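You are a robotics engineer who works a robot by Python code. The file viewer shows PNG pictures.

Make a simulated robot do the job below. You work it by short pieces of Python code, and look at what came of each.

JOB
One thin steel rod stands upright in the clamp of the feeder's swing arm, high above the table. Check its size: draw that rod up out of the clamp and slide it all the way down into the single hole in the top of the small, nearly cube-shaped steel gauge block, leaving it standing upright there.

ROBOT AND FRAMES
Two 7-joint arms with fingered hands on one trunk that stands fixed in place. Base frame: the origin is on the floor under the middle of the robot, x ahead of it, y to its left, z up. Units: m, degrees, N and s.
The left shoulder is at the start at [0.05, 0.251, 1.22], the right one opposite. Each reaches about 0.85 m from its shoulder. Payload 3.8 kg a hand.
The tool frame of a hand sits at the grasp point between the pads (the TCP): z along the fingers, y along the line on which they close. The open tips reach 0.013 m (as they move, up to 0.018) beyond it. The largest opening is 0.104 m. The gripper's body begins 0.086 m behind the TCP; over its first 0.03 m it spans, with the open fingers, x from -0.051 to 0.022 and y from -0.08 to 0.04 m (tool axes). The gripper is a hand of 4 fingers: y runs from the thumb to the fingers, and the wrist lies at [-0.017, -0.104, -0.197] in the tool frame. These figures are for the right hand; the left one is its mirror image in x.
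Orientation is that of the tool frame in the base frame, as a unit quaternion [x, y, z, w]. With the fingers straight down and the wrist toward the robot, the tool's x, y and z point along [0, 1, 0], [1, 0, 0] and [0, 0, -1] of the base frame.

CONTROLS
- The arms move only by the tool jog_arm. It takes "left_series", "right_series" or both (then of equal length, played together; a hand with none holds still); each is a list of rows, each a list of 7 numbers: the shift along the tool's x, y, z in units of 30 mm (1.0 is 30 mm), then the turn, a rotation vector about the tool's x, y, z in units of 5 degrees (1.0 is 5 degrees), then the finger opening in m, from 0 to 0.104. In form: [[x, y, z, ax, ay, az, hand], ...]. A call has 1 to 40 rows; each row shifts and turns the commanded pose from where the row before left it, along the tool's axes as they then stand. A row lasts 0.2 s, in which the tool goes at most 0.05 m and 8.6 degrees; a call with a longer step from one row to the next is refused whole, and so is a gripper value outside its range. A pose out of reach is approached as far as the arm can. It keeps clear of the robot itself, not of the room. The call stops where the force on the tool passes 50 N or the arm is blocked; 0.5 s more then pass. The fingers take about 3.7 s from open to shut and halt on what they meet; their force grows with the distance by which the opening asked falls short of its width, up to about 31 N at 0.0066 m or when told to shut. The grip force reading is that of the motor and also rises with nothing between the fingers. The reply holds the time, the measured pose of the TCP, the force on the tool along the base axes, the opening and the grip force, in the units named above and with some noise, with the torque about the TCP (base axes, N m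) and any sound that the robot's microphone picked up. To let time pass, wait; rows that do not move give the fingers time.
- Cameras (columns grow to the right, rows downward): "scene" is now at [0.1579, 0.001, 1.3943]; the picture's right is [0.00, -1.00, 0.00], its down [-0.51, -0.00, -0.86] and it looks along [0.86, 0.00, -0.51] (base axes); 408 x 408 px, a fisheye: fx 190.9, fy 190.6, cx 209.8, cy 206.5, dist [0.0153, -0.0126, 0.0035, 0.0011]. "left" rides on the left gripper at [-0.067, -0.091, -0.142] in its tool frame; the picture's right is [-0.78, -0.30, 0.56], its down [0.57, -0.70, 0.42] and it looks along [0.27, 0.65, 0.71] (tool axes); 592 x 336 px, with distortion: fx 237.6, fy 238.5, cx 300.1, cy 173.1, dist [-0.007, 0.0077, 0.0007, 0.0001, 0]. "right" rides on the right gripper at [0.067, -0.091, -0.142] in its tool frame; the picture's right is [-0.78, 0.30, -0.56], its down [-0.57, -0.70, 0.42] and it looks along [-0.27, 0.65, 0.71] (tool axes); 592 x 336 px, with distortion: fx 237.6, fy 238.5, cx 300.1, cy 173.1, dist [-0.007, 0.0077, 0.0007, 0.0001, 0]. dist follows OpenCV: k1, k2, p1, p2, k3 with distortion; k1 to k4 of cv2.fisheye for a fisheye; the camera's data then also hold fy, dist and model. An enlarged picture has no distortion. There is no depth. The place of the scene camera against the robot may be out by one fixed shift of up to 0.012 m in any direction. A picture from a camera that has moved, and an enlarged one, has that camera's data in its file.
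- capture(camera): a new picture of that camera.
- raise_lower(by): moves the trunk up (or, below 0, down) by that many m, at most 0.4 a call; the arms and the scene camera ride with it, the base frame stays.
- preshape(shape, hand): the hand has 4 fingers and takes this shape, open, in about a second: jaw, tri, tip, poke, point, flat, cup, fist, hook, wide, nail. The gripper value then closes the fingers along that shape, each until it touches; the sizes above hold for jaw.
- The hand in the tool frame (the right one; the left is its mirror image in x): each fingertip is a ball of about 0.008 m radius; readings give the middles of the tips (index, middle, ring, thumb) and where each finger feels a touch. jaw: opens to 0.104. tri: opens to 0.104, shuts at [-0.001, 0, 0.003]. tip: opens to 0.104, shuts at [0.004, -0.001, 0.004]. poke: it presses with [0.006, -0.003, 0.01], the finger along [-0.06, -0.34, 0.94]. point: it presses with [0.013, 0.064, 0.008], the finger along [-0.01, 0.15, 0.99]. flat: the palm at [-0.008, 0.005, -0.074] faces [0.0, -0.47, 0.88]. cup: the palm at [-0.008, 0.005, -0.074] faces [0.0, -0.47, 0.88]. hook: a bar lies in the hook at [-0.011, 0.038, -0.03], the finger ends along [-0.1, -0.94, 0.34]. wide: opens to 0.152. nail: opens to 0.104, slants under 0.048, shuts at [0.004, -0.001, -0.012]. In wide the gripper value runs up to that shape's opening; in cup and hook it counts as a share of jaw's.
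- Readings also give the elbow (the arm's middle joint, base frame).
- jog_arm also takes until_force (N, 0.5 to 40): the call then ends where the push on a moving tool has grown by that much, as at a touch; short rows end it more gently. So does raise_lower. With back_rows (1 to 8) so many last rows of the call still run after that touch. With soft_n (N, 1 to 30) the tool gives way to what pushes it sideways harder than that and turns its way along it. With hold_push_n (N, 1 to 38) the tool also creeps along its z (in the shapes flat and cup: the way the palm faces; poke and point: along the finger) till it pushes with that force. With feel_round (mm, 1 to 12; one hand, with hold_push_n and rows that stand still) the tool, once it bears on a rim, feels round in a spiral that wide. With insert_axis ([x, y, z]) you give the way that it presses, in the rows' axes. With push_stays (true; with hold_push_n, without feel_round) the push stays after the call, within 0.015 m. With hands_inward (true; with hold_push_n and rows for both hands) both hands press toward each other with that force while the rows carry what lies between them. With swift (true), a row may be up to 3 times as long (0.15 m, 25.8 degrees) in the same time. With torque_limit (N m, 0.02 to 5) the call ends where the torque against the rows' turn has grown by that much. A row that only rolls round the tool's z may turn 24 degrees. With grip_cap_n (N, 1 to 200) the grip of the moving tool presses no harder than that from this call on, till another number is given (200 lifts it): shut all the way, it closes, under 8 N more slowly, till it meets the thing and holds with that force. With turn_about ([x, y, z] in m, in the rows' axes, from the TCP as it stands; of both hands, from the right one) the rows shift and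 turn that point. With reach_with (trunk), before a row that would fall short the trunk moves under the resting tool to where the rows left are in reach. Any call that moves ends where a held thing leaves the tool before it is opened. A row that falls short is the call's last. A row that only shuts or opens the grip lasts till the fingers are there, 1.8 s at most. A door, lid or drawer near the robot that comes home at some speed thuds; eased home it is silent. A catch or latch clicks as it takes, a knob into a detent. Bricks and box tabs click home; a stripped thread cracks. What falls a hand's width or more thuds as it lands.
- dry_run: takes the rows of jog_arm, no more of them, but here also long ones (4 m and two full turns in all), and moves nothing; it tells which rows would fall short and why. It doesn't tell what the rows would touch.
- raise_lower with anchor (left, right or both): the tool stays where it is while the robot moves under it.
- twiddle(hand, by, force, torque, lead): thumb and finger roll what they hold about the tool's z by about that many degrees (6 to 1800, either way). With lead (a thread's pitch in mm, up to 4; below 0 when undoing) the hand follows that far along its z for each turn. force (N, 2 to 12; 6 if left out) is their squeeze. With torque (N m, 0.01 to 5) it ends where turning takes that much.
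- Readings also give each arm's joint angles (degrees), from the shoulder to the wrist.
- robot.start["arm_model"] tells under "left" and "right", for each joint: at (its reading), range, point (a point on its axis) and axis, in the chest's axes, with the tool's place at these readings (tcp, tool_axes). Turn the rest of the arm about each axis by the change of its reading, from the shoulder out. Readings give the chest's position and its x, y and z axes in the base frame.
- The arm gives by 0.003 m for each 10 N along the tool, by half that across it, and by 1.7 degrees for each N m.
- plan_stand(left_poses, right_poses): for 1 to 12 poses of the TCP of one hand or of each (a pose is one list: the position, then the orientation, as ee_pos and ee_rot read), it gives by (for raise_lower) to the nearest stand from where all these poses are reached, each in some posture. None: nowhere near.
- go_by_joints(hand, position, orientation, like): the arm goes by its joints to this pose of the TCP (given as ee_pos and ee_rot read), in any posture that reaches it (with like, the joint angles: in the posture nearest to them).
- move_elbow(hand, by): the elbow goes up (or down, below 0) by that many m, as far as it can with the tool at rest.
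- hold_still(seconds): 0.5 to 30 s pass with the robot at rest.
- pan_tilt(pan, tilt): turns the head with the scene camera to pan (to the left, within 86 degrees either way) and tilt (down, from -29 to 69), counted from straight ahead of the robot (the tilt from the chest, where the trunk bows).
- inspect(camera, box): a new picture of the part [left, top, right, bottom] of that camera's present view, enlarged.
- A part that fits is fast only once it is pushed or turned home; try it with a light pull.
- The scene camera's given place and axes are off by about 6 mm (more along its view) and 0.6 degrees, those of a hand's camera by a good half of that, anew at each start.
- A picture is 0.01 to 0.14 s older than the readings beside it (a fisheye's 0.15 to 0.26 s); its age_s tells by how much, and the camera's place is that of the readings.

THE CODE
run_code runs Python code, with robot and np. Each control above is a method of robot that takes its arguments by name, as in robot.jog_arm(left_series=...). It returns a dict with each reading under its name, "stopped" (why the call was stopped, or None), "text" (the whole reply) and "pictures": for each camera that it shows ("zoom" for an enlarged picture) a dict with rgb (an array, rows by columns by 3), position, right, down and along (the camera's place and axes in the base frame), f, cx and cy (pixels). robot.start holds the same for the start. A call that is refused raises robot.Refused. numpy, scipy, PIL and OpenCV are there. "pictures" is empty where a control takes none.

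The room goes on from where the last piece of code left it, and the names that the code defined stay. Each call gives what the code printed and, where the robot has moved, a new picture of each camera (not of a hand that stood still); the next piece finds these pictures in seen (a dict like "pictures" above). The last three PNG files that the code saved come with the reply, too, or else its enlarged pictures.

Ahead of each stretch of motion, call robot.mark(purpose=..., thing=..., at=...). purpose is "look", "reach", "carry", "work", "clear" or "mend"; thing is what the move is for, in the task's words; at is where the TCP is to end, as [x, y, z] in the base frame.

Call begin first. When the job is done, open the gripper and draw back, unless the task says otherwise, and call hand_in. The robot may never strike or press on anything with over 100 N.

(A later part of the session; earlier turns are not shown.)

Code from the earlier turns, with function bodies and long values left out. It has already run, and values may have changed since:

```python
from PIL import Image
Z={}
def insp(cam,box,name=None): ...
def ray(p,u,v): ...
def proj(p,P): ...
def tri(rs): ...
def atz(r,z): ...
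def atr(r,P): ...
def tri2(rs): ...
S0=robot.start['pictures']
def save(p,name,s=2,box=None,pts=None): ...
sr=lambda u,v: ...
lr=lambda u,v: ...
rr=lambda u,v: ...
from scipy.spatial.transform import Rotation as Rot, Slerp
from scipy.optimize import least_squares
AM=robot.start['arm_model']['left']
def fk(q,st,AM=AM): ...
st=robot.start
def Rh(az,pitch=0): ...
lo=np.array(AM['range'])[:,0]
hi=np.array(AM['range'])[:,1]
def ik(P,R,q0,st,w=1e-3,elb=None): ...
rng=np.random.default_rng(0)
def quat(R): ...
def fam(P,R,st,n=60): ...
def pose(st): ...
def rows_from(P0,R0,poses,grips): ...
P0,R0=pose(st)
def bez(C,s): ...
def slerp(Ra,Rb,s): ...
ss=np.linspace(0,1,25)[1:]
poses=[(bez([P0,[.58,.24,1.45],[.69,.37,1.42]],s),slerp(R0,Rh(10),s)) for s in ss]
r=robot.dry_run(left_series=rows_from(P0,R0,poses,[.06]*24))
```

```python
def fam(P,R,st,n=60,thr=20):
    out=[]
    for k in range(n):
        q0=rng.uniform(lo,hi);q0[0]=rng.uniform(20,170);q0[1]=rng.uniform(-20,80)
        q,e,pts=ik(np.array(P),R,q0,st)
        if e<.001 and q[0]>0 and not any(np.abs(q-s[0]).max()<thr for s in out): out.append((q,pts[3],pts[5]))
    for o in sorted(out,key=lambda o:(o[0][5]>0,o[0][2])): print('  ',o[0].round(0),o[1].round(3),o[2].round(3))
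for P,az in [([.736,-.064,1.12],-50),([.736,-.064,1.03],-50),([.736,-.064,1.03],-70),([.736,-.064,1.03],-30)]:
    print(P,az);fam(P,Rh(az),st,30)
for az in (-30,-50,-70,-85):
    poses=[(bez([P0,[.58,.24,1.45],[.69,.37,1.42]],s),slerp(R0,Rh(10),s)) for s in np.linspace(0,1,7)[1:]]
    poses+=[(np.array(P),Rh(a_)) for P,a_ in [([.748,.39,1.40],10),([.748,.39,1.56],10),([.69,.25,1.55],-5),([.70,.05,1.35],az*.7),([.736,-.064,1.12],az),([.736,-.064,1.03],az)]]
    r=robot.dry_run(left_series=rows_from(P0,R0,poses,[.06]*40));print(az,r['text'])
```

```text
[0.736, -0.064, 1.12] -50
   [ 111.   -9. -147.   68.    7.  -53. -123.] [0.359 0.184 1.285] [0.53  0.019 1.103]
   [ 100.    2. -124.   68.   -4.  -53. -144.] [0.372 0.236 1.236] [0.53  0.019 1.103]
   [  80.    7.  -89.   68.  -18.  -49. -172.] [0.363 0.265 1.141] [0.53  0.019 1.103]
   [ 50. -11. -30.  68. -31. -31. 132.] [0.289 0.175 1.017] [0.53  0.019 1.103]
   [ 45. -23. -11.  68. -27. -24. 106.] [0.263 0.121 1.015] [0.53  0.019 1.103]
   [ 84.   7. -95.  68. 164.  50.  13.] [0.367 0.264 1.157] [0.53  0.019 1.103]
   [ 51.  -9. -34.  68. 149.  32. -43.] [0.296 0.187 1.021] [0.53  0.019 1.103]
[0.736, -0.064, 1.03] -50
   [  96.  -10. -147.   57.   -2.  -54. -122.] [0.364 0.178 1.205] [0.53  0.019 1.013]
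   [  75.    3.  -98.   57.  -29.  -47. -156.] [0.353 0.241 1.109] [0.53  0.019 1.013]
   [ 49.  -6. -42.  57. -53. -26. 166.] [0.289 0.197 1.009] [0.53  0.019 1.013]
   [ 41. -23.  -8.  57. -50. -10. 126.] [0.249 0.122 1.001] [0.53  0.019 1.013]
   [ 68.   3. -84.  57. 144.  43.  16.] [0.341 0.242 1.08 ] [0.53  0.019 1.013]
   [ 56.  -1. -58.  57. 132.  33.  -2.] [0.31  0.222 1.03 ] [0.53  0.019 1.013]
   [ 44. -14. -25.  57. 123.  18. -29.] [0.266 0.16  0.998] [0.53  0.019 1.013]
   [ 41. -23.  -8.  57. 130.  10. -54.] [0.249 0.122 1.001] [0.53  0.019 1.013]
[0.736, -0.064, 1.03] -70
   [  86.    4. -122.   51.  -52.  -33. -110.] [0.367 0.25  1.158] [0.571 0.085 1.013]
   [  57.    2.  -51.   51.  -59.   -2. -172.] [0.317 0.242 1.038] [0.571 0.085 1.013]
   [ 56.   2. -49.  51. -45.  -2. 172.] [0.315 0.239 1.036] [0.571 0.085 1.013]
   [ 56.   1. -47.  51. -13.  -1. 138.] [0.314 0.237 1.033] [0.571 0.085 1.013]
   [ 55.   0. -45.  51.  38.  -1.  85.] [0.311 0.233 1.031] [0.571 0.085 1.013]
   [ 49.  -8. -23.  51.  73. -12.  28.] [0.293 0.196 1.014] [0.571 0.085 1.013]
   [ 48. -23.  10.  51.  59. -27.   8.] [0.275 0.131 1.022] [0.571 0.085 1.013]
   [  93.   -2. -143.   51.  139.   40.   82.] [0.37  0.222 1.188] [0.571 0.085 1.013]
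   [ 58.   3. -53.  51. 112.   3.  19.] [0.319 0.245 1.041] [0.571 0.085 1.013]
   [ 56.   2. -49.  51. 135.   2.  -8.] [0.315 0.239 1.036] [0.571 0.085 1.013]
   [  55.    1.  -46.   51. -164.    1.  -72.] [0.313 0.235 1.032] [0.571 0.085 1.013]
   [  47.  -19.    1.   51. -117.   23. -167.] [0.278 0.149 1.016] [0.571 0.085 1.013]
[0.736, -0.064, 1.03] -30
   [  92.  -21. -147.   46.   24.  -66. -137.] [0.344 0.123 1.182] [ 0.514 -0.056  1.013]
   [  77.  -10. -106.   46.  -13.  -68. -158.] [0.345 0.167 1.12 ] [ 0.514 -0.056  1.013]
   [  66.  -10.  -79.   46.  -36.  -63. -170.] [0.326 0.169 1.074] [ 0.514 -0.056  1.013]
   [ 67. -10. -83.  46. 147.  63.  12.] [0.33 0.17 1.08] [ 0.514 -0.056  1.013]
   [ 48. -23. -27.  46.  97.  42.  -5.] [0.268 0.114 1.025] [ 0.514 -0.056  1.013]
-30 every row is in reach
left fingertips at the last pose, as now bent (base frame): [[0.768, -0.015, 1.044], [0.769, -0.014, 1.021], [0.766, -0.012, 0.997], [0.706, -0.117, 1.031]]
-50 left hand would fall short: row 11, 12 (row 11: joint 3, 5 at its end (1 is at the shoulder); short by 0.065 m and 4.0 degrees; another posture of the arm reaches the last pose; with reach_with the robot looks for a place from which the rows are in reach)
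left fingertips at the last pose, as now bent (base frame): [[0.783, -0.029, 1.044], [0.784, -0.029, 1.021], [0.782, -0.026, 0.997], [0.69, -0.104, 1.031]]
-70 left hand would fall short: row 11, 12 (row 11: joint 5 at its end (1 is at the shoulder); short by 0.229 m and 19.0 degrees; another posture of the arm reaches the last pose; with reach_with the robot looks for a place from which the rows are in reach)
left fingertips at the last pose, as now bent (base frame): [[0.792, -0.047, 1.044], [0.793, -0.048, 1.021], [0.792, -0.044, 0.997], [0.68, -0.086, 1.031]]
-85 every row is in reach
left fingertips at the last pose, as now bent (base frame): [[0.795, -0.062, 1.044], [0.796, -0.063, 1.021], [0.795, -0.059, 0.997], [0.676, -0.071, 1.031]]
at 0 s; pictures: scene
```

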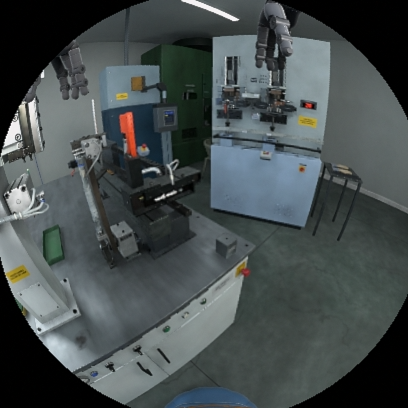

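```python
qs=np.array(st['left_joint angles'])
def show_path(qa,qb,n=11):
    pa=fk(qa,st)[0];pb=fk(qb,st)[0];u=(pb-pa)/np.linalg.norm(pb-pa)
    for s in np.linspace(0,1,n):
        q=qa+(qb-qa)*s;p,R,pts=fk(q,st)
        t=np.clip((p-pa)@u,0,np.linalg.norm(pb-pa))
        print(round(s,2),'tcp',p.round(3),'dev',np.linalg.norm(p-pa-t*u).round(3),'elb',pts[3].round(2),'wr',pts[5].round(2),'fing',(p+R@[.02,.07,0]).round(2),'cam',(p+R@[-.067,-.091,-.142]).round(2))
print('rod');fam([.748,.39,1.40],Rh(10),st,40)
print('lift');fam([.748,.39,1.56],Rh(10),st,40)
for like in ([80,10,-10,75,150,75,-60],[80,10,-10,75,-30,-75,120]):
    qb,e,pts=ik(np.array([.68,.36,1.43]),Rh(10),np.array(like,float),st);print(qb,e)
    show_path(qs,qb)
```

```text
rod
   [ 135.   23. -138.   68.   43.  -72. -172.] [0.294 0.36  1.402] [0.573 0.253 1.383]
   [ 119.   32. -103.   68.   20.  -82.  172.] [0.316 0.398 1.333] [0.573 0.253 1.383]
   [ 95.  28. -58.  68.  -9. -84. 150.] [0.345 0.383 1.24 ] [0.573 0.253 1.383]
   [ 87.  21. -38.  68. -24. -81. 139.] [0.357 0.353 1.202] [0.573 0.253 1.383]
   [ 80.  -4.   6.  68. -58. -62. 117.] [0.368 0.235 1.166] [0.573 0.253 1.383]
   [ 88. -23.  42.  68. -85. -40. 107.] [0.355 0.145 1.21 ] [0.573 0.253 1.383]
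   [ 139.  -19.  147.   68.  105.  -28. -156.] [0.29  0.163 1.418] [0.573 0.253 1.383]
   [ 133.   25. -131.   68. -142.   75.    5.] [0.298 0.371 1.39 ] [0.573 0.253 1.383]
   [ 115.   32.  -97.   68. -164.   83.  -11.] [0.32  0.4   1.319] [0.573 0.253 1.383]
   [ 91.  25. -49.  68. 164.  83. -35.] [0.351 0.371 1.221] [0.573 0.253 1.383]
   [ 88. -23.  42.  68.  95.  40. -73.] [0.355 0.145 1.21 ] [0.573 0.253 1.383]
   [135. -23. 138.  68. -64.  23.  20.] [0.295 0.145 1.402] [0.573 0.253 1.383]
lift
   [ 133.   12. -121.   29.   49.  -64.  154.] [0.309 0.295 1.409] [0.573 0.253 1.543]
   [120.  13. -65.  29.   2. -70. 140.] [0.332 0.297 1.371] [0.573 0.253 1.543]
   [114.   7. -31.  29. -28. -68. 131.] [0.343 0.279 1.353] [0.573 0.253 1.543]
   [112.  -2.   9.  29. -64. -60. 123.] [0.347 0.245 1.347] [0.573 0.253 1.543]
   [ 121.  -13.   68.   29. -122.  -45.  124.] [0.331 0.207 1.373] [0.573 0.253 1.543]
   [135. -11. 131.  29. 162. -40. 145.] [0.305 0.215 1.415] [0.573 0.253 1.543]
   [138.  -8. 147.  29. 142. -42. 151.] [0.3   0.225 1.423] [0.573 0.253 1.543]
   [ 136.   10. -135.   29. -119.   61.  -24.] [0.304 0.288 1.417] [0.573 0.253 1.543]
   [ 128.   14.  -96.   29. -152.   68.  -32.] [0.319 0.301 1.393] [0.573 0.253 1.543]
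   [113.   4. -17.  29. 139.  65. -52.] [0.346 0.267 1.348] [0.573 0.253 1.543]
   [116. -10.  43.  29.  83.  51. -59.] [0.34  0.219 1.358] [0.573 0.253 1.543]
   [120. -12.  63.  29.  63.  46. -57.] [0.333 0.209 1.37 ] [0.573 0.253 1.543]
   [134. -11. 126.  29. -11.  40. -37.] [0.307 0.213 1.412] [0.573 0.253 1.543]
[ 78.4747   8.9395 -15.8873  85.5634 139.4672  85.9703 -63.0019] 1.6132037214882148e-08
0.0 tcp [0.401 0.238 1.45 ] dev 0.0 elb [0.22 0.44 1.42] wr [0.3  0.25 1.65] fing [0.47 0.26 1.45] cam [0.31 0.17 1.59]
0.1 tcp [0.346 0.163 1.425] dev 0.096 elb [0.25 0.42 1.41] wr [0.32 0.24 1.63] fing [0.42 0.16 1.4 ] cam [0.29 0.15 1.6 ]
0.2 tcp [0.272 0.123 1.431] dev 0.174 elb [0.27 0.41 1.39] wr [0.34 0.22 1.62] fing [0.33 0.1  1.39] cam [0.28 0.14 1.61]
0.3 tcp [0.205 0.123 1.469] dev 0.228 elb [0.29 0.4  1.37] wr [0.36 0.21 1.6 ] fing [0.23 0.08 1.41] cam [0.29 0.15 1.63]
0.4 tcp [0.168 0.163 1.527] dev 0.257 elb [0.32 0.38 1.35] wr [0.38 0.21 1.58] fing [0.16 0.12 1.47] cam [0.31 0.16 1.64]
0.5 tcp [0.18  0.229 1.587] dev 0.26 elb [0.33 0.37 1.32] wr [0.4  0.2  1.56] fing [0.14 0.19 1.54] cam [0.34 0.18 1.65]
0.6 tcp [0.243 0.303 1.628] dev 0.247 elb [0.35 0.35 1.29] wr [0.42 0.2  1.54] fing [0.18 0.29 1.6 ] cam [0.39 0.2  1.64]
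0.7 tcp [0.347 0.366 1.633] dev 0.23 elb [0.36 0.34 1.26] wr [0.44 0.2  1.52] fing [0.28 0.38 1.62] cam [0.44 0.21 1.62]
0.8 tcp [0.471 0.401 1.596] dev 0.197 elb [0.37 0.32 1.23] wr [0.46 0.21 1.49] fing [0.41 0.44 1.59] cam [0.48 0.22 1.58]
0.9 tcp [0.589 0.399 1.523] dev 0.114 elb [0.37 0.31 1.19] wr [0.49 0.21 1.45] fing [0.55 0.46 1.52] cam [0.52 0.23 1.54]
1.0 tcp [0.68 0.36 1.43] dev 0.0 elb [0.36 0.29 1.16] wr [0.5  0.22 1.41] fing [0.67 0.43 1.41] cam [0.56 0.25 1.5 ]
[ 78.4735   8.9379 -15.8894  85.5678 -40.5393 -85.9777 116.9982] 1.614128138312422e-08
0.0 tcp [0.401 0.238 1.45 ] dev 0.0 elb [0.22 0.44 1.42] wr [0.3  0.25 1.65] fing [0.47 0.26 1.45] cam [0.31 0.17 1.59]
0.1 tcp [0.431 0.127 1.476] dev 0.117 elb [0.25 0.42 1.41] wr [0.32 0.24 1.63] fing [0.5  0.15 1.47] cam [0.34 0.14 1.63]
0.2 tcp [0.43  0.041 1.531] dev 0.215 elb [0.27 0.41 1.39] wr [0.34 0.22 1.62] fing [0.5  0.05 1.5 ] cam [0.36 0.14 1.67]
0.3 tcp [ 0.42  -0.001  1.604] dev 0.285 elb [0.29 0.4  1.37] wr [0.36 0.21 1.6 ] fing [ 0.47 -0.02  1.56] cam [0.4  0.16 1.68]
0.4 tcp [0.42  0.006 1.676] dev 0.323 elb [0.32 0.38 1.35] wr [0.38 0.21 1.58] fing [ 0.45 -0.04  1.63] cam [0.44 0.19 1.66]
0.5 tcp [0.444 0.054 1.725] dev 0.333 elb [0.33 0.37 1.32] wr [0.4  0.2  1.56] fing [ 0.43 -0.02  1.71] cam [0.49 0.19 1.61]
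0.6 tcp [0.49  0.121 1.738] dev 0.322 elb [0.35 0.35 1.29] wr [0.42 0.2  1.54] fing [0.45 0.06 1.76] cam [0.51 0.17 1.56]
0.7 tcp [0.548 0.193 1.712] dev 0.287 elb [0.36 0.34 1.26] wr [0.44 0.2  1.52] fing [0.51 0.17 1.77] cam [0.52 0.14 1.54]
0.8 tcp [0.607 0.26  1.649] dev 0.22 elb [0.37 0.32 1.23] wr [0.46 0.21 1.49] fing [0.58 0.29 1.71] cam [0.52 0.14 1.54]
0.9 tcp [0.655 0.318 1.553] dev 0.124 elb [0.37 0.31 1.19] wr [0.49 0.21 1.45] fing [0.64 0.38 1.58] cam [0.54 0.18 1.53]
1.0 tcp [0.68 0.36 1.43] dev 0.0 elb [0.36 0.29 1.16] wr [0.5  0.22 1.41] fing [0.67 0.43 1.41] cam [0.56 0.25 1.5 ]
at 0 s; pictures: none, as the robot has not moved
```

```python
insp('scene',[10,105,50,165],'s_press2')
insp('left',[160,240,260,300],'l_press2')
insp('scene',[5,165,55,225],'s_press3');
```

```text
at 0 s; pictures: 028_zoom.png, 029_zoom.png, 030_zoom.png
```

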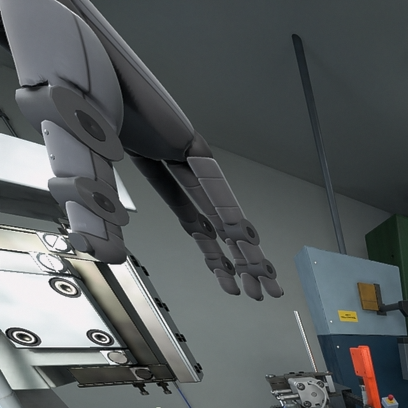

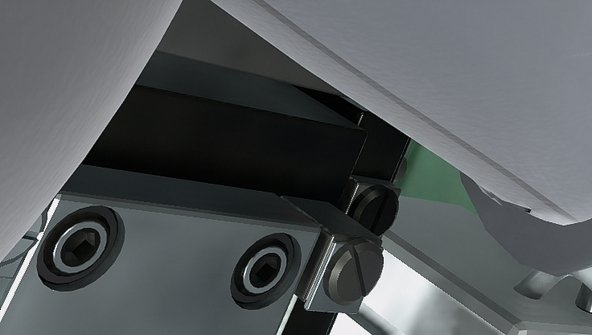

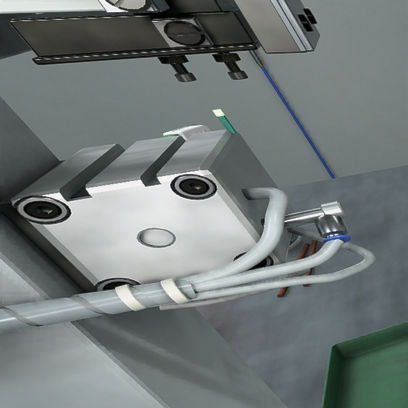

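```python
for a_,b_ in [((352,272),(117,357)),((375,207),(142,373)),((363,130),(178,378))]:
    print(tri([ray(Z['l_press2'],*a_),ray(Z['s_press2'],*b_)]))
def segd(P,a,b):
    t=np.clip((P-a)@(b-a)/((b-a)@(b-a)),0,1);return np.linalg.norm(P-a-t*(b-a))
PRESS=[np.array([x,y,z]) for x,y in [(.445,.39),(.48,.39),(.52,.41),(.40,.435),(.35,.485)] for z in (1.36,1.40,1.44,1.48,1.52)]
def clear(pts): return round(min(min(segd(P,pts[3],pts[5]),segd(P,pts[1],pts[3])) for P in PRESS),3)
def show_path(qa,qb,n=11):
    pa=fk(qa,st)[0];pb=fk(qb,st)[0];u=(pb-pa)/np.linalg.norm(pb-pa)
    for s in np.linspace(0,1,n):
        q=qa+(qb-qa)*s;p,R,pts=fk(q,st)
        t=np.clip((p-pa)@u,0,np.linalg.norm(pb-pa))
        print(round(s,2),'tcp',p.round(3),'dev',np.linalg.norm(p-pa-t*u).round(3),'elb',pts[3].round(2),'wr',pts[5].round(2),'fing',(p+R@[.04,.075,0]).round(2),'tilt',np.degrees(np.arccos(-R[2,0])).round(0),'clr',clear(pts))
az=14
Pg=np.array([.748,.39,1.40]);Ppre=Pg-Rh(az)[:,2]*.055+[0,0,.015]
qb,e,pts=ik(Ppre,Rh(az),np.array([140,22,-141,78,-135,71,10.]),st);print(qb,e)
show_path(qs,qb)
qg,e,pts=ik(Pg,Rh(az),qb,st);print(qg,e,clear(pts))
ql,e,pts=ik(Pg+[0,0,.15],Rh(az),qg,st);print(ql,e,clear(pts))
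qc,e,pts=ik(np.array([.71,.2,1.55]),Rh(-25),ql,st);print(qc,e,clear(pts))
qh,e,pts=ik(np.array([.736,-.064,1.14]),Rh(-60),np.array([108,-3,-135,65,-20,-50,-120.]),st);print(qh,e)
show_path(qc,qh)
for az in (10,15,20):
    poses=[(bez([P0,[.58,.24,1.45],[.69,.37,1.42]],s),slerp(R0,Rh(az),s)) for s in np.linspace(0,1,7)[1:]]
    poses+=[(np.array([.748,.39,z]),Rh(az)) for z in (1.40,1.5,1.53,1.54,1.55,1.56,1.57,1.58)]
    r=robot.dry_run(left_series=rows_from(P0,R0,poses,[.06]*40));print(az,r['text'])
```

```text
(array([0.4347, 0.4012, 1.3786]), [1.6, 1.6])
(array([0.4559, 0.4136, 1.3595]), [0.7, 0.7])
(array([0.487 , 0.4209, 1.3498]), [6.8, 6.8])
[ 144.1984   22.8091 -141.9794   80.2322 -131.9428   81.4529   11.8866] 9.022867229116632e-09
0.0 tcp [0.401 0.238 1.45 ] dev 0.0 elb [0.22 0.44 1.42] wr [0.3  0.25 1.65] fing [0.48 0.28 1.45] tilt 90.0 clr 0.139
0.1 tcp [0.444 0.232 1.436] dev 0.026 elb [0.23 0.43 1.43] wr [0.33 0.23 1.63] fing [0.51 0.29 1.43] tilt 85.0 clr 0.136
0.2 tcp [0.487 0.233 1.422] dev 0.046 elb [0.23 0.42 1.43] wr [0.36 0.22 1.61] fing [0.53 0.31 1.42] tilt 79.0 clr 0.135
0.3 tcp [0.528 0.241 1.41 ] dev 0.058 elb [0.24 0.41 1.43] wr [0.39 0.21 1.58] fing [0.55 0.32 1.4 ] tilt 72.0 clr 0.135
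0.4 tcp [0.566 0.255 1.4  ] dev 0.064 elb [0.24 0.4  1.43] wr [0.42 0.2  1.56] fing [0.57 0.34 1.39] tilt 65.0 clr 0.135
0.5 tcp [0.6   0.274 1.393] dev 0.063 elb [0.25 0.4  1.43] wr [0.44 0.19 1.53] fing [0.59 0.36 1.38] tilt 56.0 clr 0.136
0.6 tcp [0.629 0.295 1.391] dev 0.057 elb [0.25 0.39 1.43] wr [0.46 0.19 1.5 ] fing [0.61 0.38 1.37] tilt 45.0 clr 0.134
0.7 tcp [0.653 0.318 1.392] dev 0.046 elb [0.25 0.38 1.43] wr [0.48 0.19 1.47] fing [0.63 0.4  1.37] tilt 34.0 clr 0.128
0.8 tcp [0.671 0.339 1.397] dev 0.032 elb [0.26 0.37 1.44] wr [0.5  0.2  1.45] fing [0.64 0.41 1.37] tilt 23.0 clr 0.121
0.9 tcp [0.685 0.359 1.405] dev 0.016 elb [0.26 0.37 1.44] wr [0.52 0.21 1.42] fing [0.66 0.43 1.37] tilt 11.0 clr 0.115
code13:13: RuntimeWarning: invalid value encountered in arccos
  print(round(s,2),'tcp',p.round(3),'dev',np.linalg.norm(p-pa-t*u).round(3),'elb',pts[3].round(2),'wr',pts[5].round(2),'fing',(p+R@[.04,.075,0]).round(2),'tilt',np.degrees(np.arccos(-R[2,0])).round(0),'clr',clear(pts))
1.0 tcp [0.695 0.377 1.415] dev 0.0 elb [0.26 0.36 1.44] wr [0.53 0.23 1.4 ] fing [0.68 0.45 1.38] tilt nan clr 0.109
[ 135.1107   18.7852 -141.8065   63.802  -132.3284   73.9509    8.8129] 3.166700706523488e-08 0.096
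[ 132.9127    7.5546 -133.0022   24.3655 -121.5411   64.1672  -23.9274] 3.143656536685241e-07 0.133
[ 146.9482   22.2348 -121.5726   69.7611 -124.4562   51.2572  -14.4063] 6.465506794784727e-08 0.143
[ 109.2021    0.1695 -137.7012   69.0443  -11.2553  -43.399  -122.8791] 6.4150868260256285e-09
0.0 tcp [0.71 0.2  1.55] dev 0.0 elb [0.25 0.35 1.45] wr [0.49 0.19 1.53] fing [0.74 0.27 1.51] tilt nan clr 0.143
0.1 tcp [0.73  0.139 1.475] dev 0.018 elb [0.27 0.34 1.44] wr [0.51 0.17 1.5 ] fing [0.77 0.2  1.43] tilt 10.0 clr 0.143
0.2 tcp [0.733 0.081 1.409] dev 0.027 elb [0.28 0.33 1.43] wr [0.53 0.16 1.46] fing [0.78 0.14 1.37] tilt 17.0 clr 0.143
0.3 tcp [0.726 0.03  1.356] dev 0.038 elb [0.3  0.32 1.42] wr [0.54 0.14 1.42] fing [0.78 0.08 1.31] tilt 20.0 clr 0.145
0.4 tcp [ 0.716 -0.014  1.315] dev 0.054 elb [0.31 0.3  1.4 ] wr [0.56 0.13 1.38] fing [0.77 0.02 1.27] tilt 20.0 clr 0.146
0.5 tcp [ 0.707 -0.048  1.285] dev 0.069 elb [0.33 0.29 1.38] wr [0.56 0.12 1.33] fing [ 0.77 -0.02  1.23] tilt 17.0 clr 0.149
0.6 tcp [ 0.704 -0.072  1.26 ] dev 0.077 elb [0.34 0.28 1.36] wr [0.57 0.1  1.29] fing [ 0.77 -0.05  1.21] tilt 13.0 clr 0.152
0.7 tcp [ 0.706 -0.085  1.237] dev 0.075 elb [0.35 0.27 1.34] wr [0.57 0.09 1.25] fing [ 0.77 -0.07  1.19] tilt 8.0 clr 0.156
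0.8 tcp [ 0.715 -0.088  1.212] dev 0.062 elb [0.36 0.26 1.32] wr [0.56 0.08 1.21] fing [ 0.78 -0.07  1.17] tilt 4.0 clr 0.164
0.9 tcp [ 0.726 -0.08   1.18 ] dev 0.036 elb [0.36 0.25 1.3 ] wr [0.56 0.07 1.16] fing [ 0.79 -0.05  1.14] tilt 2.0 clr 0.176
1.0 tcp [ 0.736 -0.064  1.14 ] dev 0.0 elb [0.37 0.23 1.28] wr [0.55 0.05 1.12] fing [ 0.8  -0.03  1.1 ] tilt nan clr 0.192
10 every row is in reach
left fingertips at the last pose, as now bent (base frame): [[0.738, 0.447, 1.595], [0.739, 0.448, 1.572], [0.735, 0.448, 1.548], [0.757, 0.329, 1.582]]
15 left hand would fall short: row 12, 13, 14 (row 12: the arm is stretched; short by 0.003 m and 0.0 degrees; the last pose is in reach with the trunk moved by 0.05 m; with reach_with the robot looks for a place from which the rows are in reach)
left fingertips at the last pose, as now bent (base frame): [[0.733, 0.446, 1.595], [0.734, 0.447, 1.572], [0.73, 0.446, 1.548], [0.762, 0.331, 1.582]]
20 left hand would fall short: row 10, 11, 12, 13, 14 (row 10: the arm is stretched; short by 0.009 m and 0.0 degrees; the last pose is in reach with the trunk moved by 0.1 m; with reach_with the robot looks for a place from which the rows are in reach)
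left fingertips at the last pose, as now bent (base frame): [[0.728, 0.445, 1.595], [0.729, 0.446, 1.572], [0.725, 0.445, 1.548], [0.767, 0.332, 1.583]]
at 0 s; pictures: scene
```

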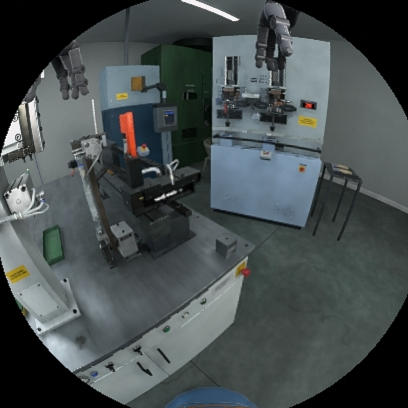

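```python
az=13
Pg=np.array([.748,.39,1.40]);Ppre=Pg-Rh(az)[:,2]*.08+[0,0,.04]
qb,e,pts=ik(Ppre,Rh(az),np.array([148,22,-141,82,-130,82,10.]),st);print(qb,e)
show_path(qs,qb,6)
robot.mark(purpose='reach',thing='steel rod',at=Pg.tolist())
st1=robot.go_by_joints(hand='left',position=Ppre.tolist(),orientation=quat(Rh(az)),like=qb.tolist())
print(st1['text'])
```

```text
[ 149.5756   24.3628 -141.8756   85.1204 -130.397    82.3614   10.3119] 4.635050816670669e-09
0.0 tcp [0.401 0.238 1.45 ] dev 0.0 elb [0.22 0.44 1.42] wr [0.3  0.25 1.65] fing [0.48 0.28 1.45] tilt 90.0 clr 0.139
0.2 tcp [0.48  0.232 1.428] dev 0.045 elb [0.23 0.42 1.43] wr [0.35 0.22 1.61] fing [0.52 0.3  1.43] tilt 79.0 clr 0.138
0.4 tcp [0.553 0.253 1.412] dev 0.064 elb [0.23 0.41 1.44] wr [0.4  0.19 1.56] fing [0.56 0.34 1.41] tilt 64.0 clr 0.14
0.6 tcp [0.611 0.29  1.409] dev 0.058 elb [0.24 0.39 1.44] wr [0.44 0.19 1.51] fing [0.59 0.37 1.39] tilt 45.0 clr 0.144
0.8 tcp [0.65  0.333 1.42 ] dev 0.034 elb [0.24 0.38 1.45] wr [0.48 0.2  1.47] fing [0.63 0.41 1.39] tilt 23.0 clr 0.133
1.0 tcp [0.67  0.372 1.44 ] dev 0.0 elb [0.24 0.37 1.45] wr [0.5  0.23 1.42] fing [0.65 0.45 1.4 ] tilt nan clr 0.117
time_s: 4.3
left_ee_pos: [0.6697, 0.372, 1.4399]
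left_ee_rot: [-0.079, 0.703, 0.079, 0.702]
left_contact_force: [0.0, -0.1, 0.2]
left_moment: [-0.01, -0.01, -0.02]
left_gripper_width: 0.104
left_grasp_force: 0.1
left_shape: jaw
left_fingertips: [[-0.0122, 0.0586, 0.0028], [0.0108, 0.0601, 0.0041], [0.0347, 0.0602, -0.0002], [-0.0005, -0.0599, 0.0014]]
left_joint angles: [149.6, 26.1, -139.9, 86.3, -131.9, 83.6, 9.2]
left_elbow: [0.2389, 0.3764, 1.45]
right_ee_pos: [0.4969, -0.098, 1.4871]
right_ee_rot: [0.707, 0.708, -0.002, 0.0]
right_contact_force: [0.1, 0.1, -0.3]
right_moment: [-0.01, 0.0, -0.01]
right_gripper_width: 0.1039
right_grasp_force: 0.0
right_shape: jaw
right_fingertips: [[0.0118, 0.0587, 0.0028], [-0.0113, 0.0605, 0.0041], [-0.0341, 0.0587, -0.0007], [-0.0012, -0.0598, 0.0008]]
right_joint angles: [142.6, 8.6, -74.3, 47.0, -93.8, 110.1, -140.8]
right_elbow: [0.2592, -0.2728, 1.4665]
trunk travel left (down, up): [-0.371, 0.385]
chest position: [0.0343, 0.0005, 1.2201]
chest axes: [[0.9966, 0.0, -0.0824], [0.0, 1.0, -0.0005], [0.0824, 0.0005, 0.9966]]
head pan, tilt: [0.1, 30.7]
at 4 s; pictures: scene, left
```

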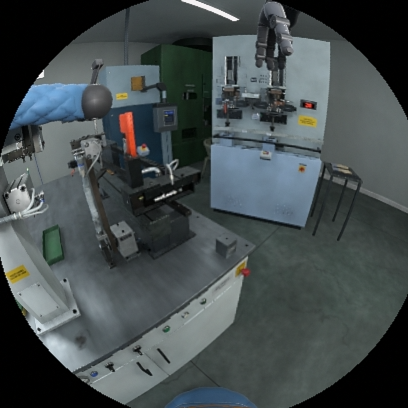

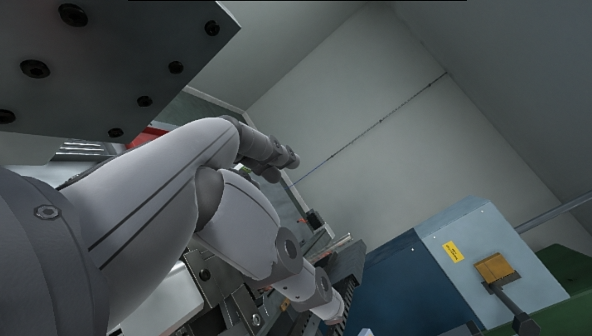

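```python
L1=seen['left'];print({k:v for k,v in L1.items() if k!='rgb'})
print(proj(L1,[[.748,.39,z] for z in (1.449,1.40,1.328,1.2)]))
insp('left',[290,215,390,272],'l1_top')
insp('left',[170,230,350,336],'l1_clamp')
save(L1,'a.png',2)
```

```text
{'position': array([0.5526, 0.2526, 1.5066]), 'right': array([ 0.6104, -0.1656,  0.7746]), 'down': array([ 0.5684, -0.5894, -0.5739]), 'along': array([ 0.5516,  0.7907, -0.2657]), 'f': 237.6, 'cx': 300.1, 'cy': 173.1, 'fy': 238.5, 'dist': array([-0.007 ,  0.0077,  0.0007,  0.0001,  0.    ]), 'model': 'radial', 'age_s': 0.034}
[[353.3023 238.0829]
 [313.6383 262.0262]
 [262.4725 292.8944]
 [187.7016 338.1395]]
at 4 s; pictures: a.png
```

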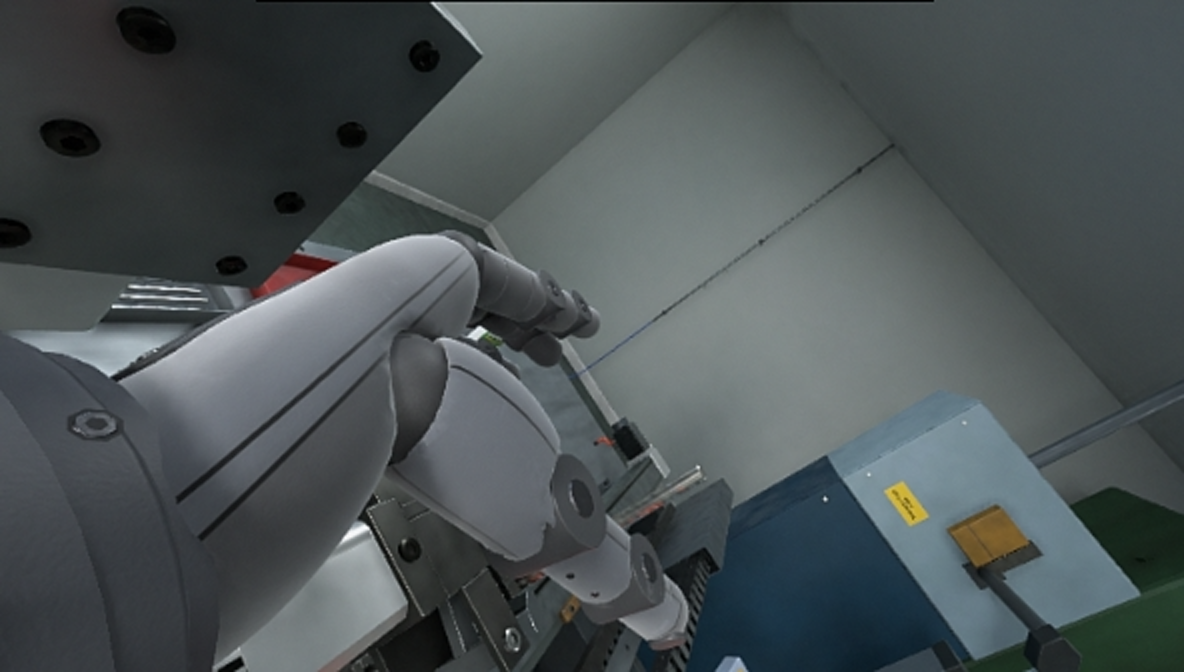

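```python
save(Z['l1_top'],'a.png',2);save(Z['l1_clamp'],'b.png',2);save(Z['l_rod2'],'c.png',4,box=[130,100,300,230])
```

```text
at 4 s; pictures: a.png, b.png, c.png
```

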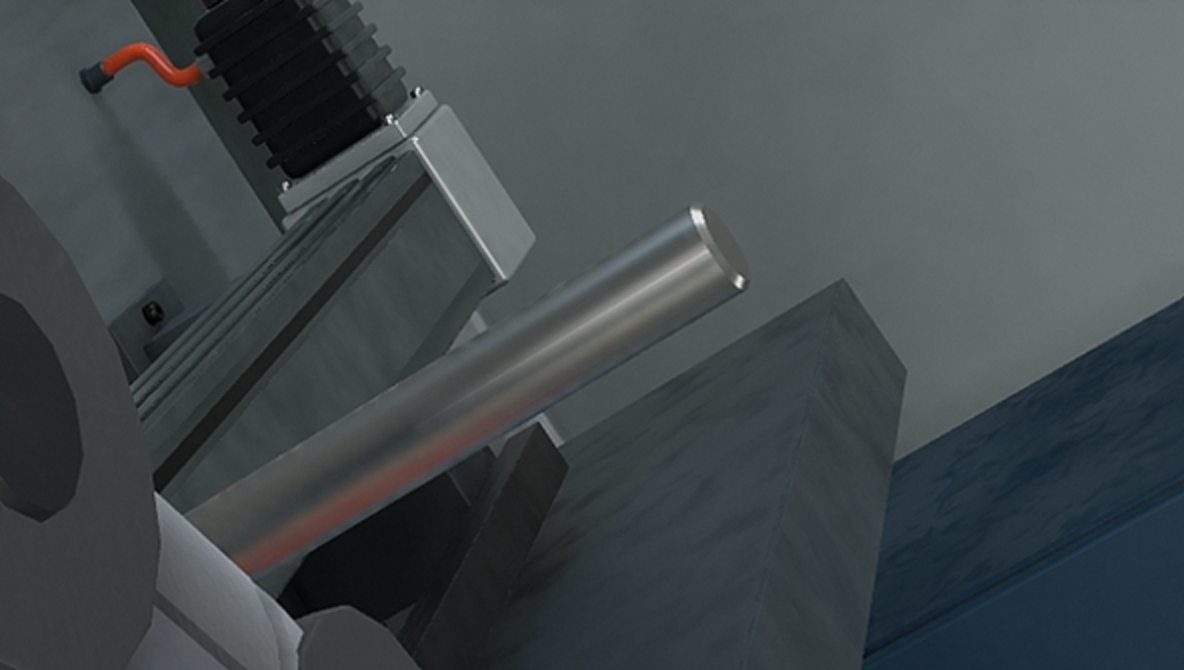

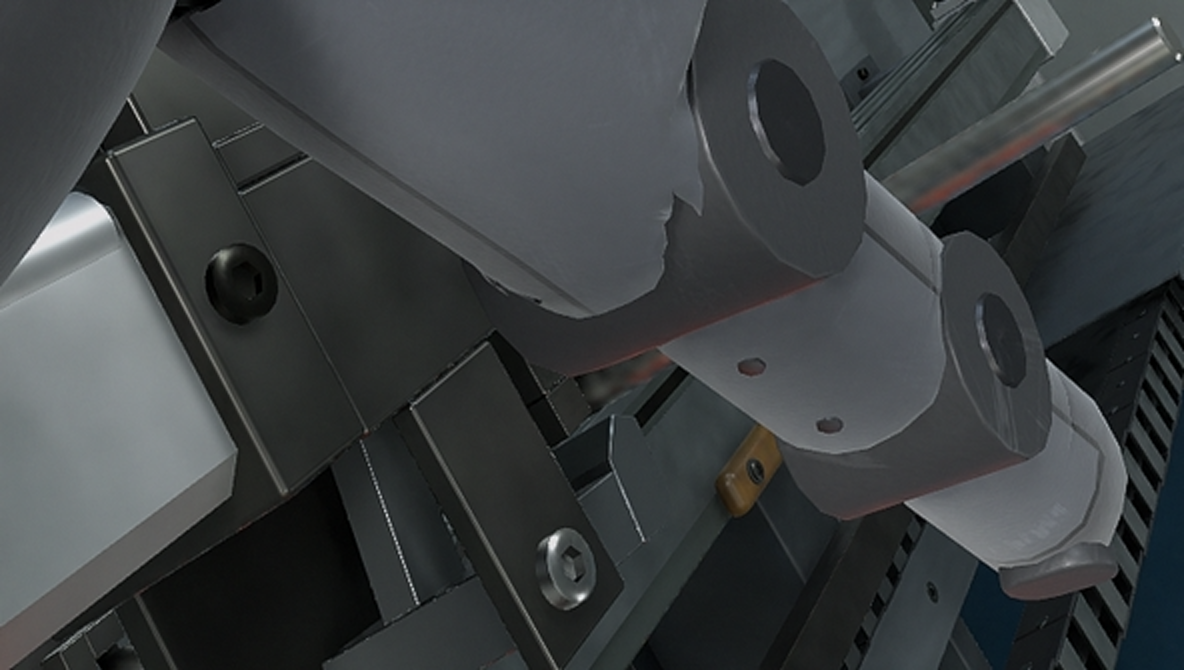

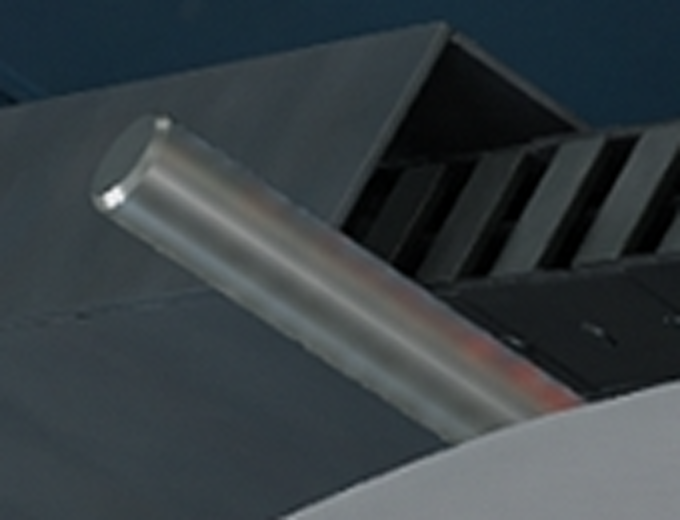

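```python
from scipy.ndimage import map_coordinates, gaussian_filter
def h2(u,v,s=2,o=(0,0)): return ((u+.5)/s-.5+o[0],(v+.5)/s-.5+o[1])
def edge(p,a,b,w=4,n=40):
    im=gaussian_filter(p['rgb'].astype(float),(0.7,0.7,0));a=np.array(a,float);b=np.array(b,float)
    t=(b-a)/np.linalg.norm(b-a);nn=np.array([-t[1],t[0]]);ds=np.arange(-w,w+.01,.1);S=np.linspace(0,1,n);off=[]
    for s in S:
        g=0
        for k in (-1.5,0,1.5):
            Q=a+(b-a)*s+k*t+ds[:,None]*nn
            g=g+np.stack([map_coordinates(im[...,c],[Q[:,1],Q[:,0]],order=3,mode='nearest',prefilter=False) for c in range(3)],1)
        off.append(ds[np.argmax(np.linalg.norm(np.gradient(g,axis=0),axis=1))])
    off=np.array(off)
    r=least_squares(lambda x:x[0]*(1-S)+x[1]*S-off,[np.median(off)]*2,loss='cauchy',f_scale=.3)
    return a+nn*r.x[0],b+nn*r.x[1],float(np.median(np.abs(r.fun)))
def azim(r): return np.degrees(np.arctan2(r[1][1],r[1][0]))
def width(p,e1,e2):
    E1=edge(p,*e1);E2=edge(p,*e2)
    A=np.array([[azim(ray(p,*E[i])) for i in (0,1)] for E in (E1,E2)])
    w=np.radians(abs(A[0].mean()-A[1].mean()));m=np.radians(A.mean());D=.004/np.sin(w/2)
    print(A.round(3).tolist(),E1[2],E2[2],'D(8mm)',D,p['position'][:2]+D*np.array([np.cos(m),np.sin(m)]))
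    return w,m
width(Z['l1_top'],(h2(680,212),h2(200,505)),(h2(735,295),h2(265,574)))
o=(130,100)
width(Z['l_rod2'],(h2(185,127,4,o),h2(570,392,4,o)),(h2(115,222,4,o),h2(435,437,4,o)))
r1=ray(Z['l1_top'],*h2(723,244));r0=ray(Z['l_rod2'],*h2(125,159,4,o));rs_=ray(Z['s_rod2'],166,106)
print(tri([r0,r1]),tri([r1,rs_]),tri([r0,r1,rs_]))
print(tri2([r0,r1,ray(Z['r_low'],337,25)]))
```

```text
[[36.781, 36.798], [34.84, 34.846]] 0.13499336473262086 0.062407196449672075 D(8mm) 0.2354586041300785 [0.7435 0.3904]
[[27.009, 27.021], [27.964, 27.97]] 0.10019976590307227 0.06585860889372036 D(8mm) 0.48147407110244794 [0.7437 0.3926]
(array([0.7552, 0.3987, 1.4459]), [0.3, 0.3]) (array([0.7431, 0.3859, 1.4494]), [3.4, 3.4]) (array([0.7486, 0.3916, 1.4488]), [3.2, 2.1, 5.1])
(array([0.7528, 0.3972]), [np.float64(0.1), np.float64(-0.2), np.float64(0.1)])
at 4 s; pictures: none, as the robot has not moved
```

```python
Prod=np.array([.744,.391,1.40])
print('top',atr(r1,Prod),'clamp entry',atr(ray(Z['l1_clamp'],*h2(592,392)),Prod))
print('silver screw',tri([ray(Z['l1_clamp'],*h2(571,565)),ray(Z['s_clamp'],310,136)]))
print('black screw',tri([ray(Z['l1_clamp'],*h2(250,283)),ray(Z['s_clamp'],201,149)]))
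print('foot',atr(ray(Z['s_low'],201,269),Prod),atr(ray(Z['r_low'],337,25),Prod))
def ease(n): s=np.linspace(0,1,n+1)[1:];return s*s*(3-2*s)
az=13;Rg=Rh(az)
Pg=Prod-Rg[:,2]*.002;Pg[2]=1.402
P1,R1=pose(st1)
ss=ease(10)
poses=[(bez([Ppre,Pg-Rg[:,2]*.035+[0,0,.005],Pg],s),Rg) for s in ss]
rows=rows_from(Ppre,Rg,poses,np.linspace(.104,.05,11)[1:])
print(robot.dry_run(left_series=rows+[[-.155/.03,0,0,0,0,0,.05]])['text'])
```

```text
top [0.7442 0.3908 1.449 ] clamp entry [0.7445 0.3902 1.3274]
silver screw (array([0.7372, 0.356 , 1.3306]), [3.6, 3.6])
black screw (array([0.6718, 0.3788, 1.3319]), [3.2, 3.2])
foot [0.7476 0.3855 1.201 ] [0.7463 0.3892 1.1995]
every row is in reach
left fingertips at the last pose, as now bent (base frame): [[0.732, 0.449, 1.569], [0.733, 0.45, 1.546], [0.729, 0.449, 1.522], [0.757, 0.332, 1.557]]
at 4 s; pictures: scene
```

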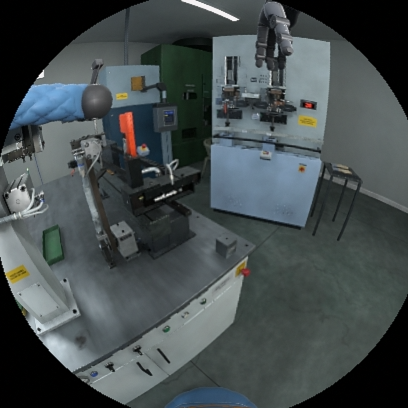

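```python
robot.mark(purpose='reach',thing='steel rod',at=Pg.tolist())
st2=robot.jog_arm(left_series=rows)
def brief(s):
    print('stopped',s['stopped'],'t',s.get('time_s'))
    for l in s['text'].split('\n'):
        if not l.startswith(('right_','head','trunk','chest axes','time_s','left_shape')): print(' ',l)
brief(st2);print(Pg)
L2=robot.capture(camera='left')['pictures']['left']
uv=proj(L2,[[.744,.391,z] for z in (1.449,1.40,1.328,1.2)]);print(uv)
u,v=uv[:2].mean(0)
insp('left',[int(u-50),int(v-28),int(u+50),int(v+29)],'l2_top')
save(Z['l2_top'],'a.png',2,pts=proj(Z['l2_top'],[[.744,.391,z] for z in (1.449,1.43,1.41,1.40)]))
```

```text
stopped None t 6.8
  left_ee_pos: [0.7425, 0.3904, 1.4017]
  left_ee_rot: [-0.078, 0.703, 0.08, 0.702]
  left_contact_force: [-0.4, 0.1, -0.3]
  left_moment: [-0.01, -0.02, 0.04]
  left_gripper_width: 0.0496
  left_grasp_force: 0.1
  left_fingertips: [[-0.0101, 0.031, 0.0035], [0.0104, 0.0329, 0.0038], [0.0318, 0.0326, 0.0002], [0.0007, -0.0343, 0.0034]]
  left_joint angles: [132.6, 25.7, -129.5, 68.4, -142.0, 79.1, 4.1]
  left_elbow: [0.2956, 0.3738, 1.3901]
  left joints allow a turn about the tool's z of: [40.0, -360.0]
  chest position: [0.0334, 0.0008, 1.221]
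[0.7421 0.3906 1.402 ]
[[351.9809 185.3842]
 [297.7856 222.1273]
 [231.1081 267.3228]
 [139.4782 329.6133]]
at 7 s; pictures: scene, left, a.png
```

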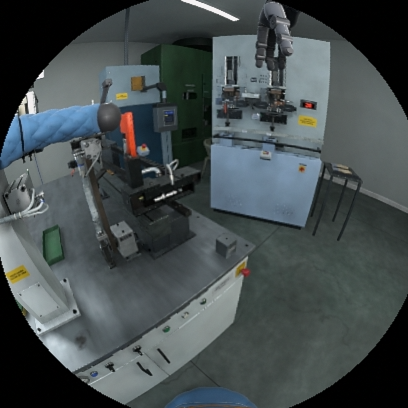

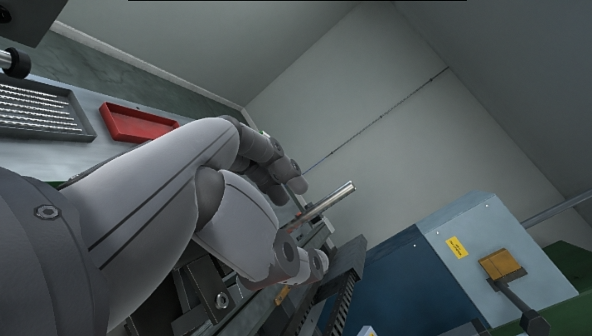

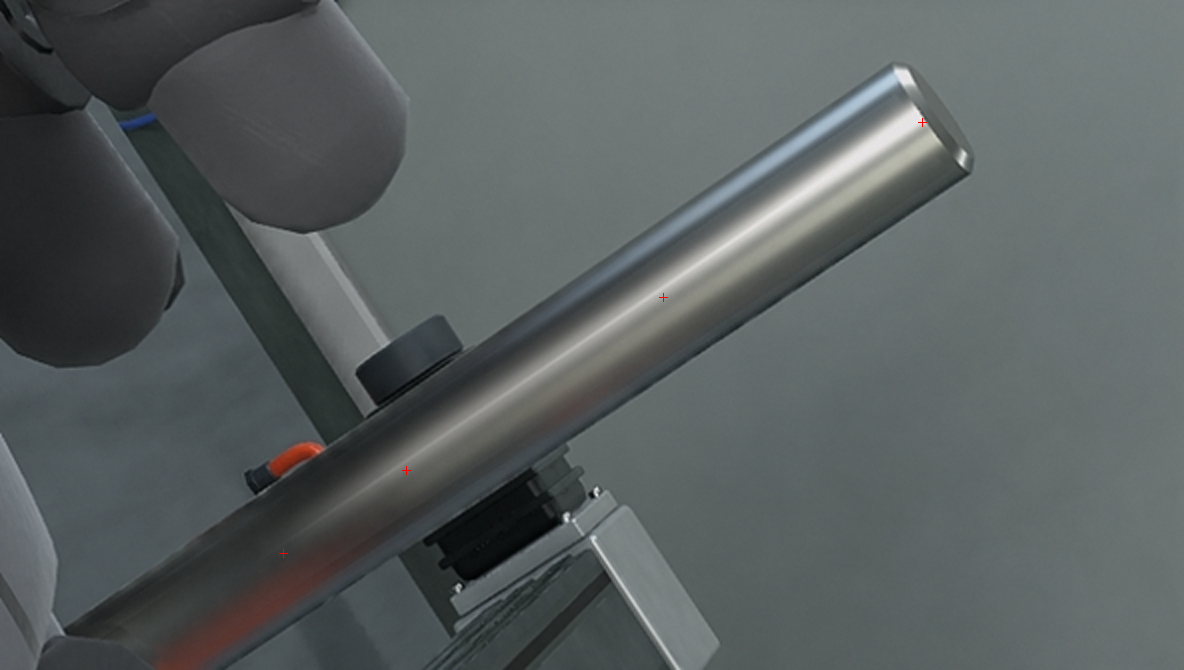

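```python
w,m=width(Z['l2_top'],(h2(880,71),h2(490,335)),(h2(960,178),h2(580,436)))
r2=ray(Z['l2_top'],*h2(941,111));print(tri([r1,r2]),tri([r0,r1,r2]))
P2,R2=pose(st2)
D=.004/np.sin(w/2);Q=np.r_[Z['l2_top']['position'][:2]+D*np.array([np.cos(m),np.sin(m)]),P2[2]]
print('in tool',R2.T@(Q-P2), R2.T@(tri([r1,r2])[0]-P2))
print(clear(fk(st2['left_joint angles'],st2)[2]))
# reference: rod axis as seen now (upright in the clamp)
def rodplanes(p,e1,e2):
    N=[]
    for e in (e1,e2):
        E=edge(p,*e);a=ray(p,*E[0])[1];b=ray(p,*E[1])[1];n=np.cross(a,b);N.append(n/np.linalg.norm(n))
    return N
N=rodplanes(Z['l2_top'],(h2(880,71),h2(90,614)),(h2(960,178),h2(250,655)))
d=np.cross(*N);print(d/np.linalg.norm(d),np.degrees(np.arcsin((N[0]+N[1])[2]/2)))
```

```text
[[46.593, 46.626], [44.037, 44.048]] 0.1403707123321558 0.06624344968869172 D(8mm) 0.17856337797437224 [0.7512 0.398 ]
(array([0.7408, 0.388 , 1.4504]), [0.4, 0.4]) (array([0.7463, 0.3932, 1.4491]), [0.7, 1.1, 0.8])
in tool [0.     0.0054 0.0102] [-0.0487 -0.0018 -0.0022]
0.081
[ 0.0059  0.0063 -1.    ] 0.012279129301578534
at 7 s; pictures: none, as the robot has not moved
```

```python
def profile(p,a,b,w=8):
    im=p['rgb'].astype(float);a=np.array(a,float);b=np.array(b,float)
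    t=(b-a)/np.linalg.norm(b-a);nn=np.array([-t[1],t[0]]);ds=np.arange(-w,w+.01,.125)
    S=np.linspace(0,1,600);Q=a+(b-a)*S[None,:,None]+ds[:,None,None]*nn
    o=np.stack([map_coordinates(im[...,c],[Q[...,1],Q[...,0]],order=3,mode='nearest') for c in range(3)],-1)
    o=np.clip(o*1.5,0,255).astype(np.uint8);o[len(ds)//2,::12]=(255,0,0);o[-1]=255;return o
T=[]
for k,es in [('l2_top',[(h2(880,71),h2(490,335)),(h2(960,178),h2(580,436))]),('l1_top',[(h2(680,212),h2(200,505)),(h2(735,295),h2(265,574))])]:
    for e in es:
        E=edge(Z[k],*e);print(k,np.round(e,1).tolist(),E,edge(Z[k],*e,w=1.5));T.append(profile(Z[k],E[0],E[1]))
Image.fromarray(np.vstack(T)).save('a.png')
edge.__defaults__=(1.5,40)
w,m=width(Z['l2_top'],(h2(880,71),h2(490,335)),(h2(960,178),h2(580,436)))
```

```text
l2_top [[439.8, 35.2], [244.8, 167.2]] (array([441.6103,  37.9981]), array([246.7465, 170.1994]), 0.1403707123321558) (array([439.3057,  34.5937]), array([245.0265, 167.6584]), 0.06735915192658112)
l2_top [[479.8, 88.8], [289.8, 217.8]] (array([480.3183,  89.587 ]), array([289.0051, 216.6529]), 0.06624344968869172) (array([480.3183,  89.587 ]), array([289.0051, 216.6529]), 0.06624344939802462)
l1_top [[339.8, 105.8], [99.8, 252.2]] (array([339.3596, 105.1104]), array([ 99.4295, 251.725 ]), 0.13499336473262086) (array([339.3734, 105.1331]), array([ 99.424 , 251.7159]), 0.1363269100842444)
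l1_top [[367.2, 147.2], [132.2, 286.8]] (array([367.6089, 147.8546]), array([133.128, 288.229]), 0.062407196449672075) (array([367.6218, 147.8763]), array([133.0834, 288.154 ]), 0.06530810204865134)
[[46.757, 46.755], [44.037, 44.048]] 0.06735915192658112 0.06624344939802462 D(8mm) 0.16893454796742982 [0.7443 0.3913]
at 7 s; pictures: a.png
```

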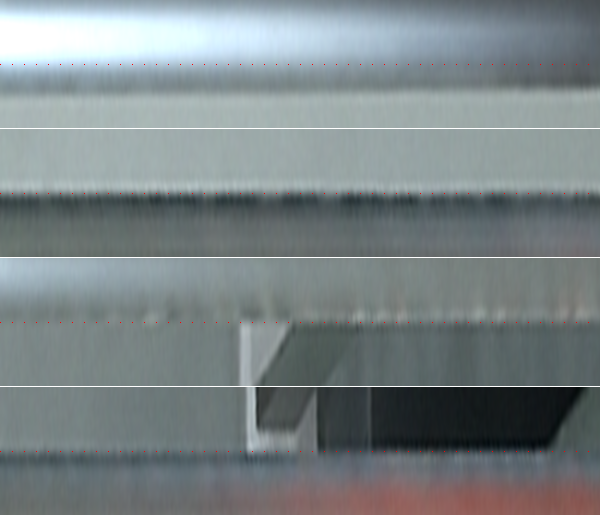

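```python
robot.mark(purpose='reach',thing='steel rod',at=Pg.tolist())
st3=robot.jog_arm(left_series=[[0,0,0,0,0,0,0.0]]*4,grip_cap_n=25)
brief(st3)
insp('left',[260,175,370,255],'l3_top')
insp('left',[190,180,370,310],'l3_mid');
```

```text
stopped None t 10.0
  left_ee_pos: [0.7433, 0.3883, 1.4027]
  left_ee_rot: [-0.078, 0.703, 0.08, 0.702]
  left_contact_force: [3.4, -1.1, 0.8]
  left_mean force: [0.84, -0.25, 0.15]
  left_moment: [0.04, -0.03, 0.02]
  left_gripper_width: 0.0001
  left_grasp_force: 24.5
  left_fingertips: [[-0.0064, 0.0027, 0.0038], [0.0109, 0.004, 0.0019], [0.03, 0.0062, -0.0009], [0.0021, -0.0041, 0.0016]]
  left_touch: [[-0.008, 0.0047, -0.0144], -, [0.0311, 0.0028, -0.0066], -]
  left_joint angles: [132.6, 25.6, -129.5, 68.3, -142.0, 79.0, 4.1]
  left_elbow: [0.2986, 0.3729, 1.3908]
  left joints allow a turn about the tool's z of: [40.0, -360.0]
  chest position: [0.0347, 0.0005, 1.2211]
at 10 s; pictures: scene, left, 046_zoom.png, 047_zoom.png
```

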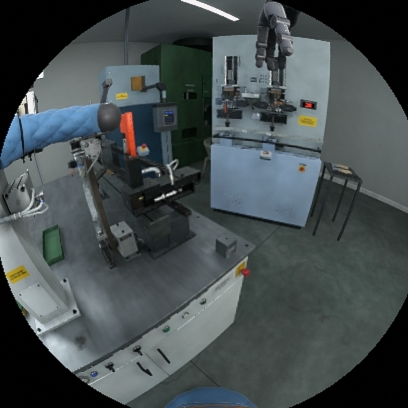

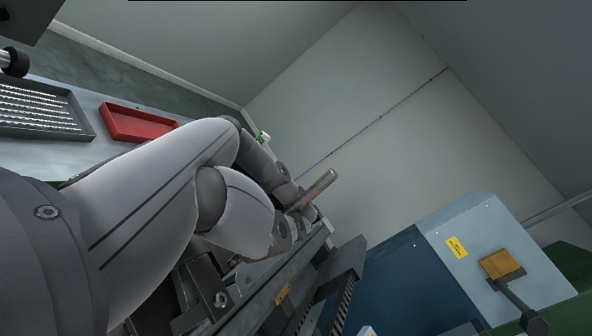

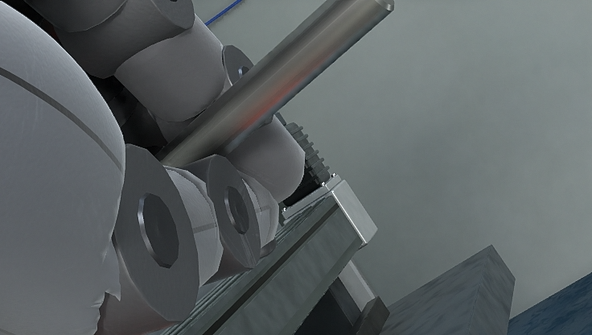

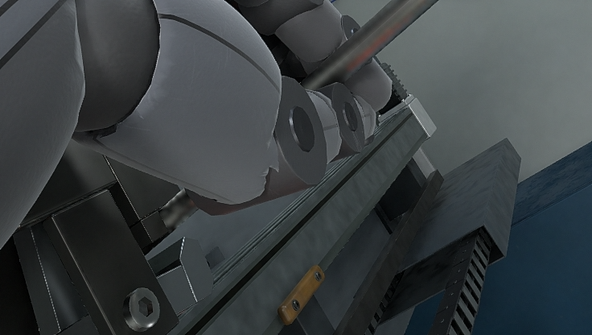

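```python
insp('scene',[90,145,120,180],'s_low3')
insp('right',[0,0,50,40],'r_low3')
insp('left',[270,160,370,217],'l3_top')
save(np.hstack([Z['s_low']['rgb'],Z['s_low3']['rgb']]),'a.png',1.5)
save(np.hstack([Z['r_low']['rgb'],Z['r_low3']['rgb']]),'b.png',1)
save(Z['l3_top'],'c.png',2)
```

```text
at 10 s; pictures: a.png, b.png, c.png
```

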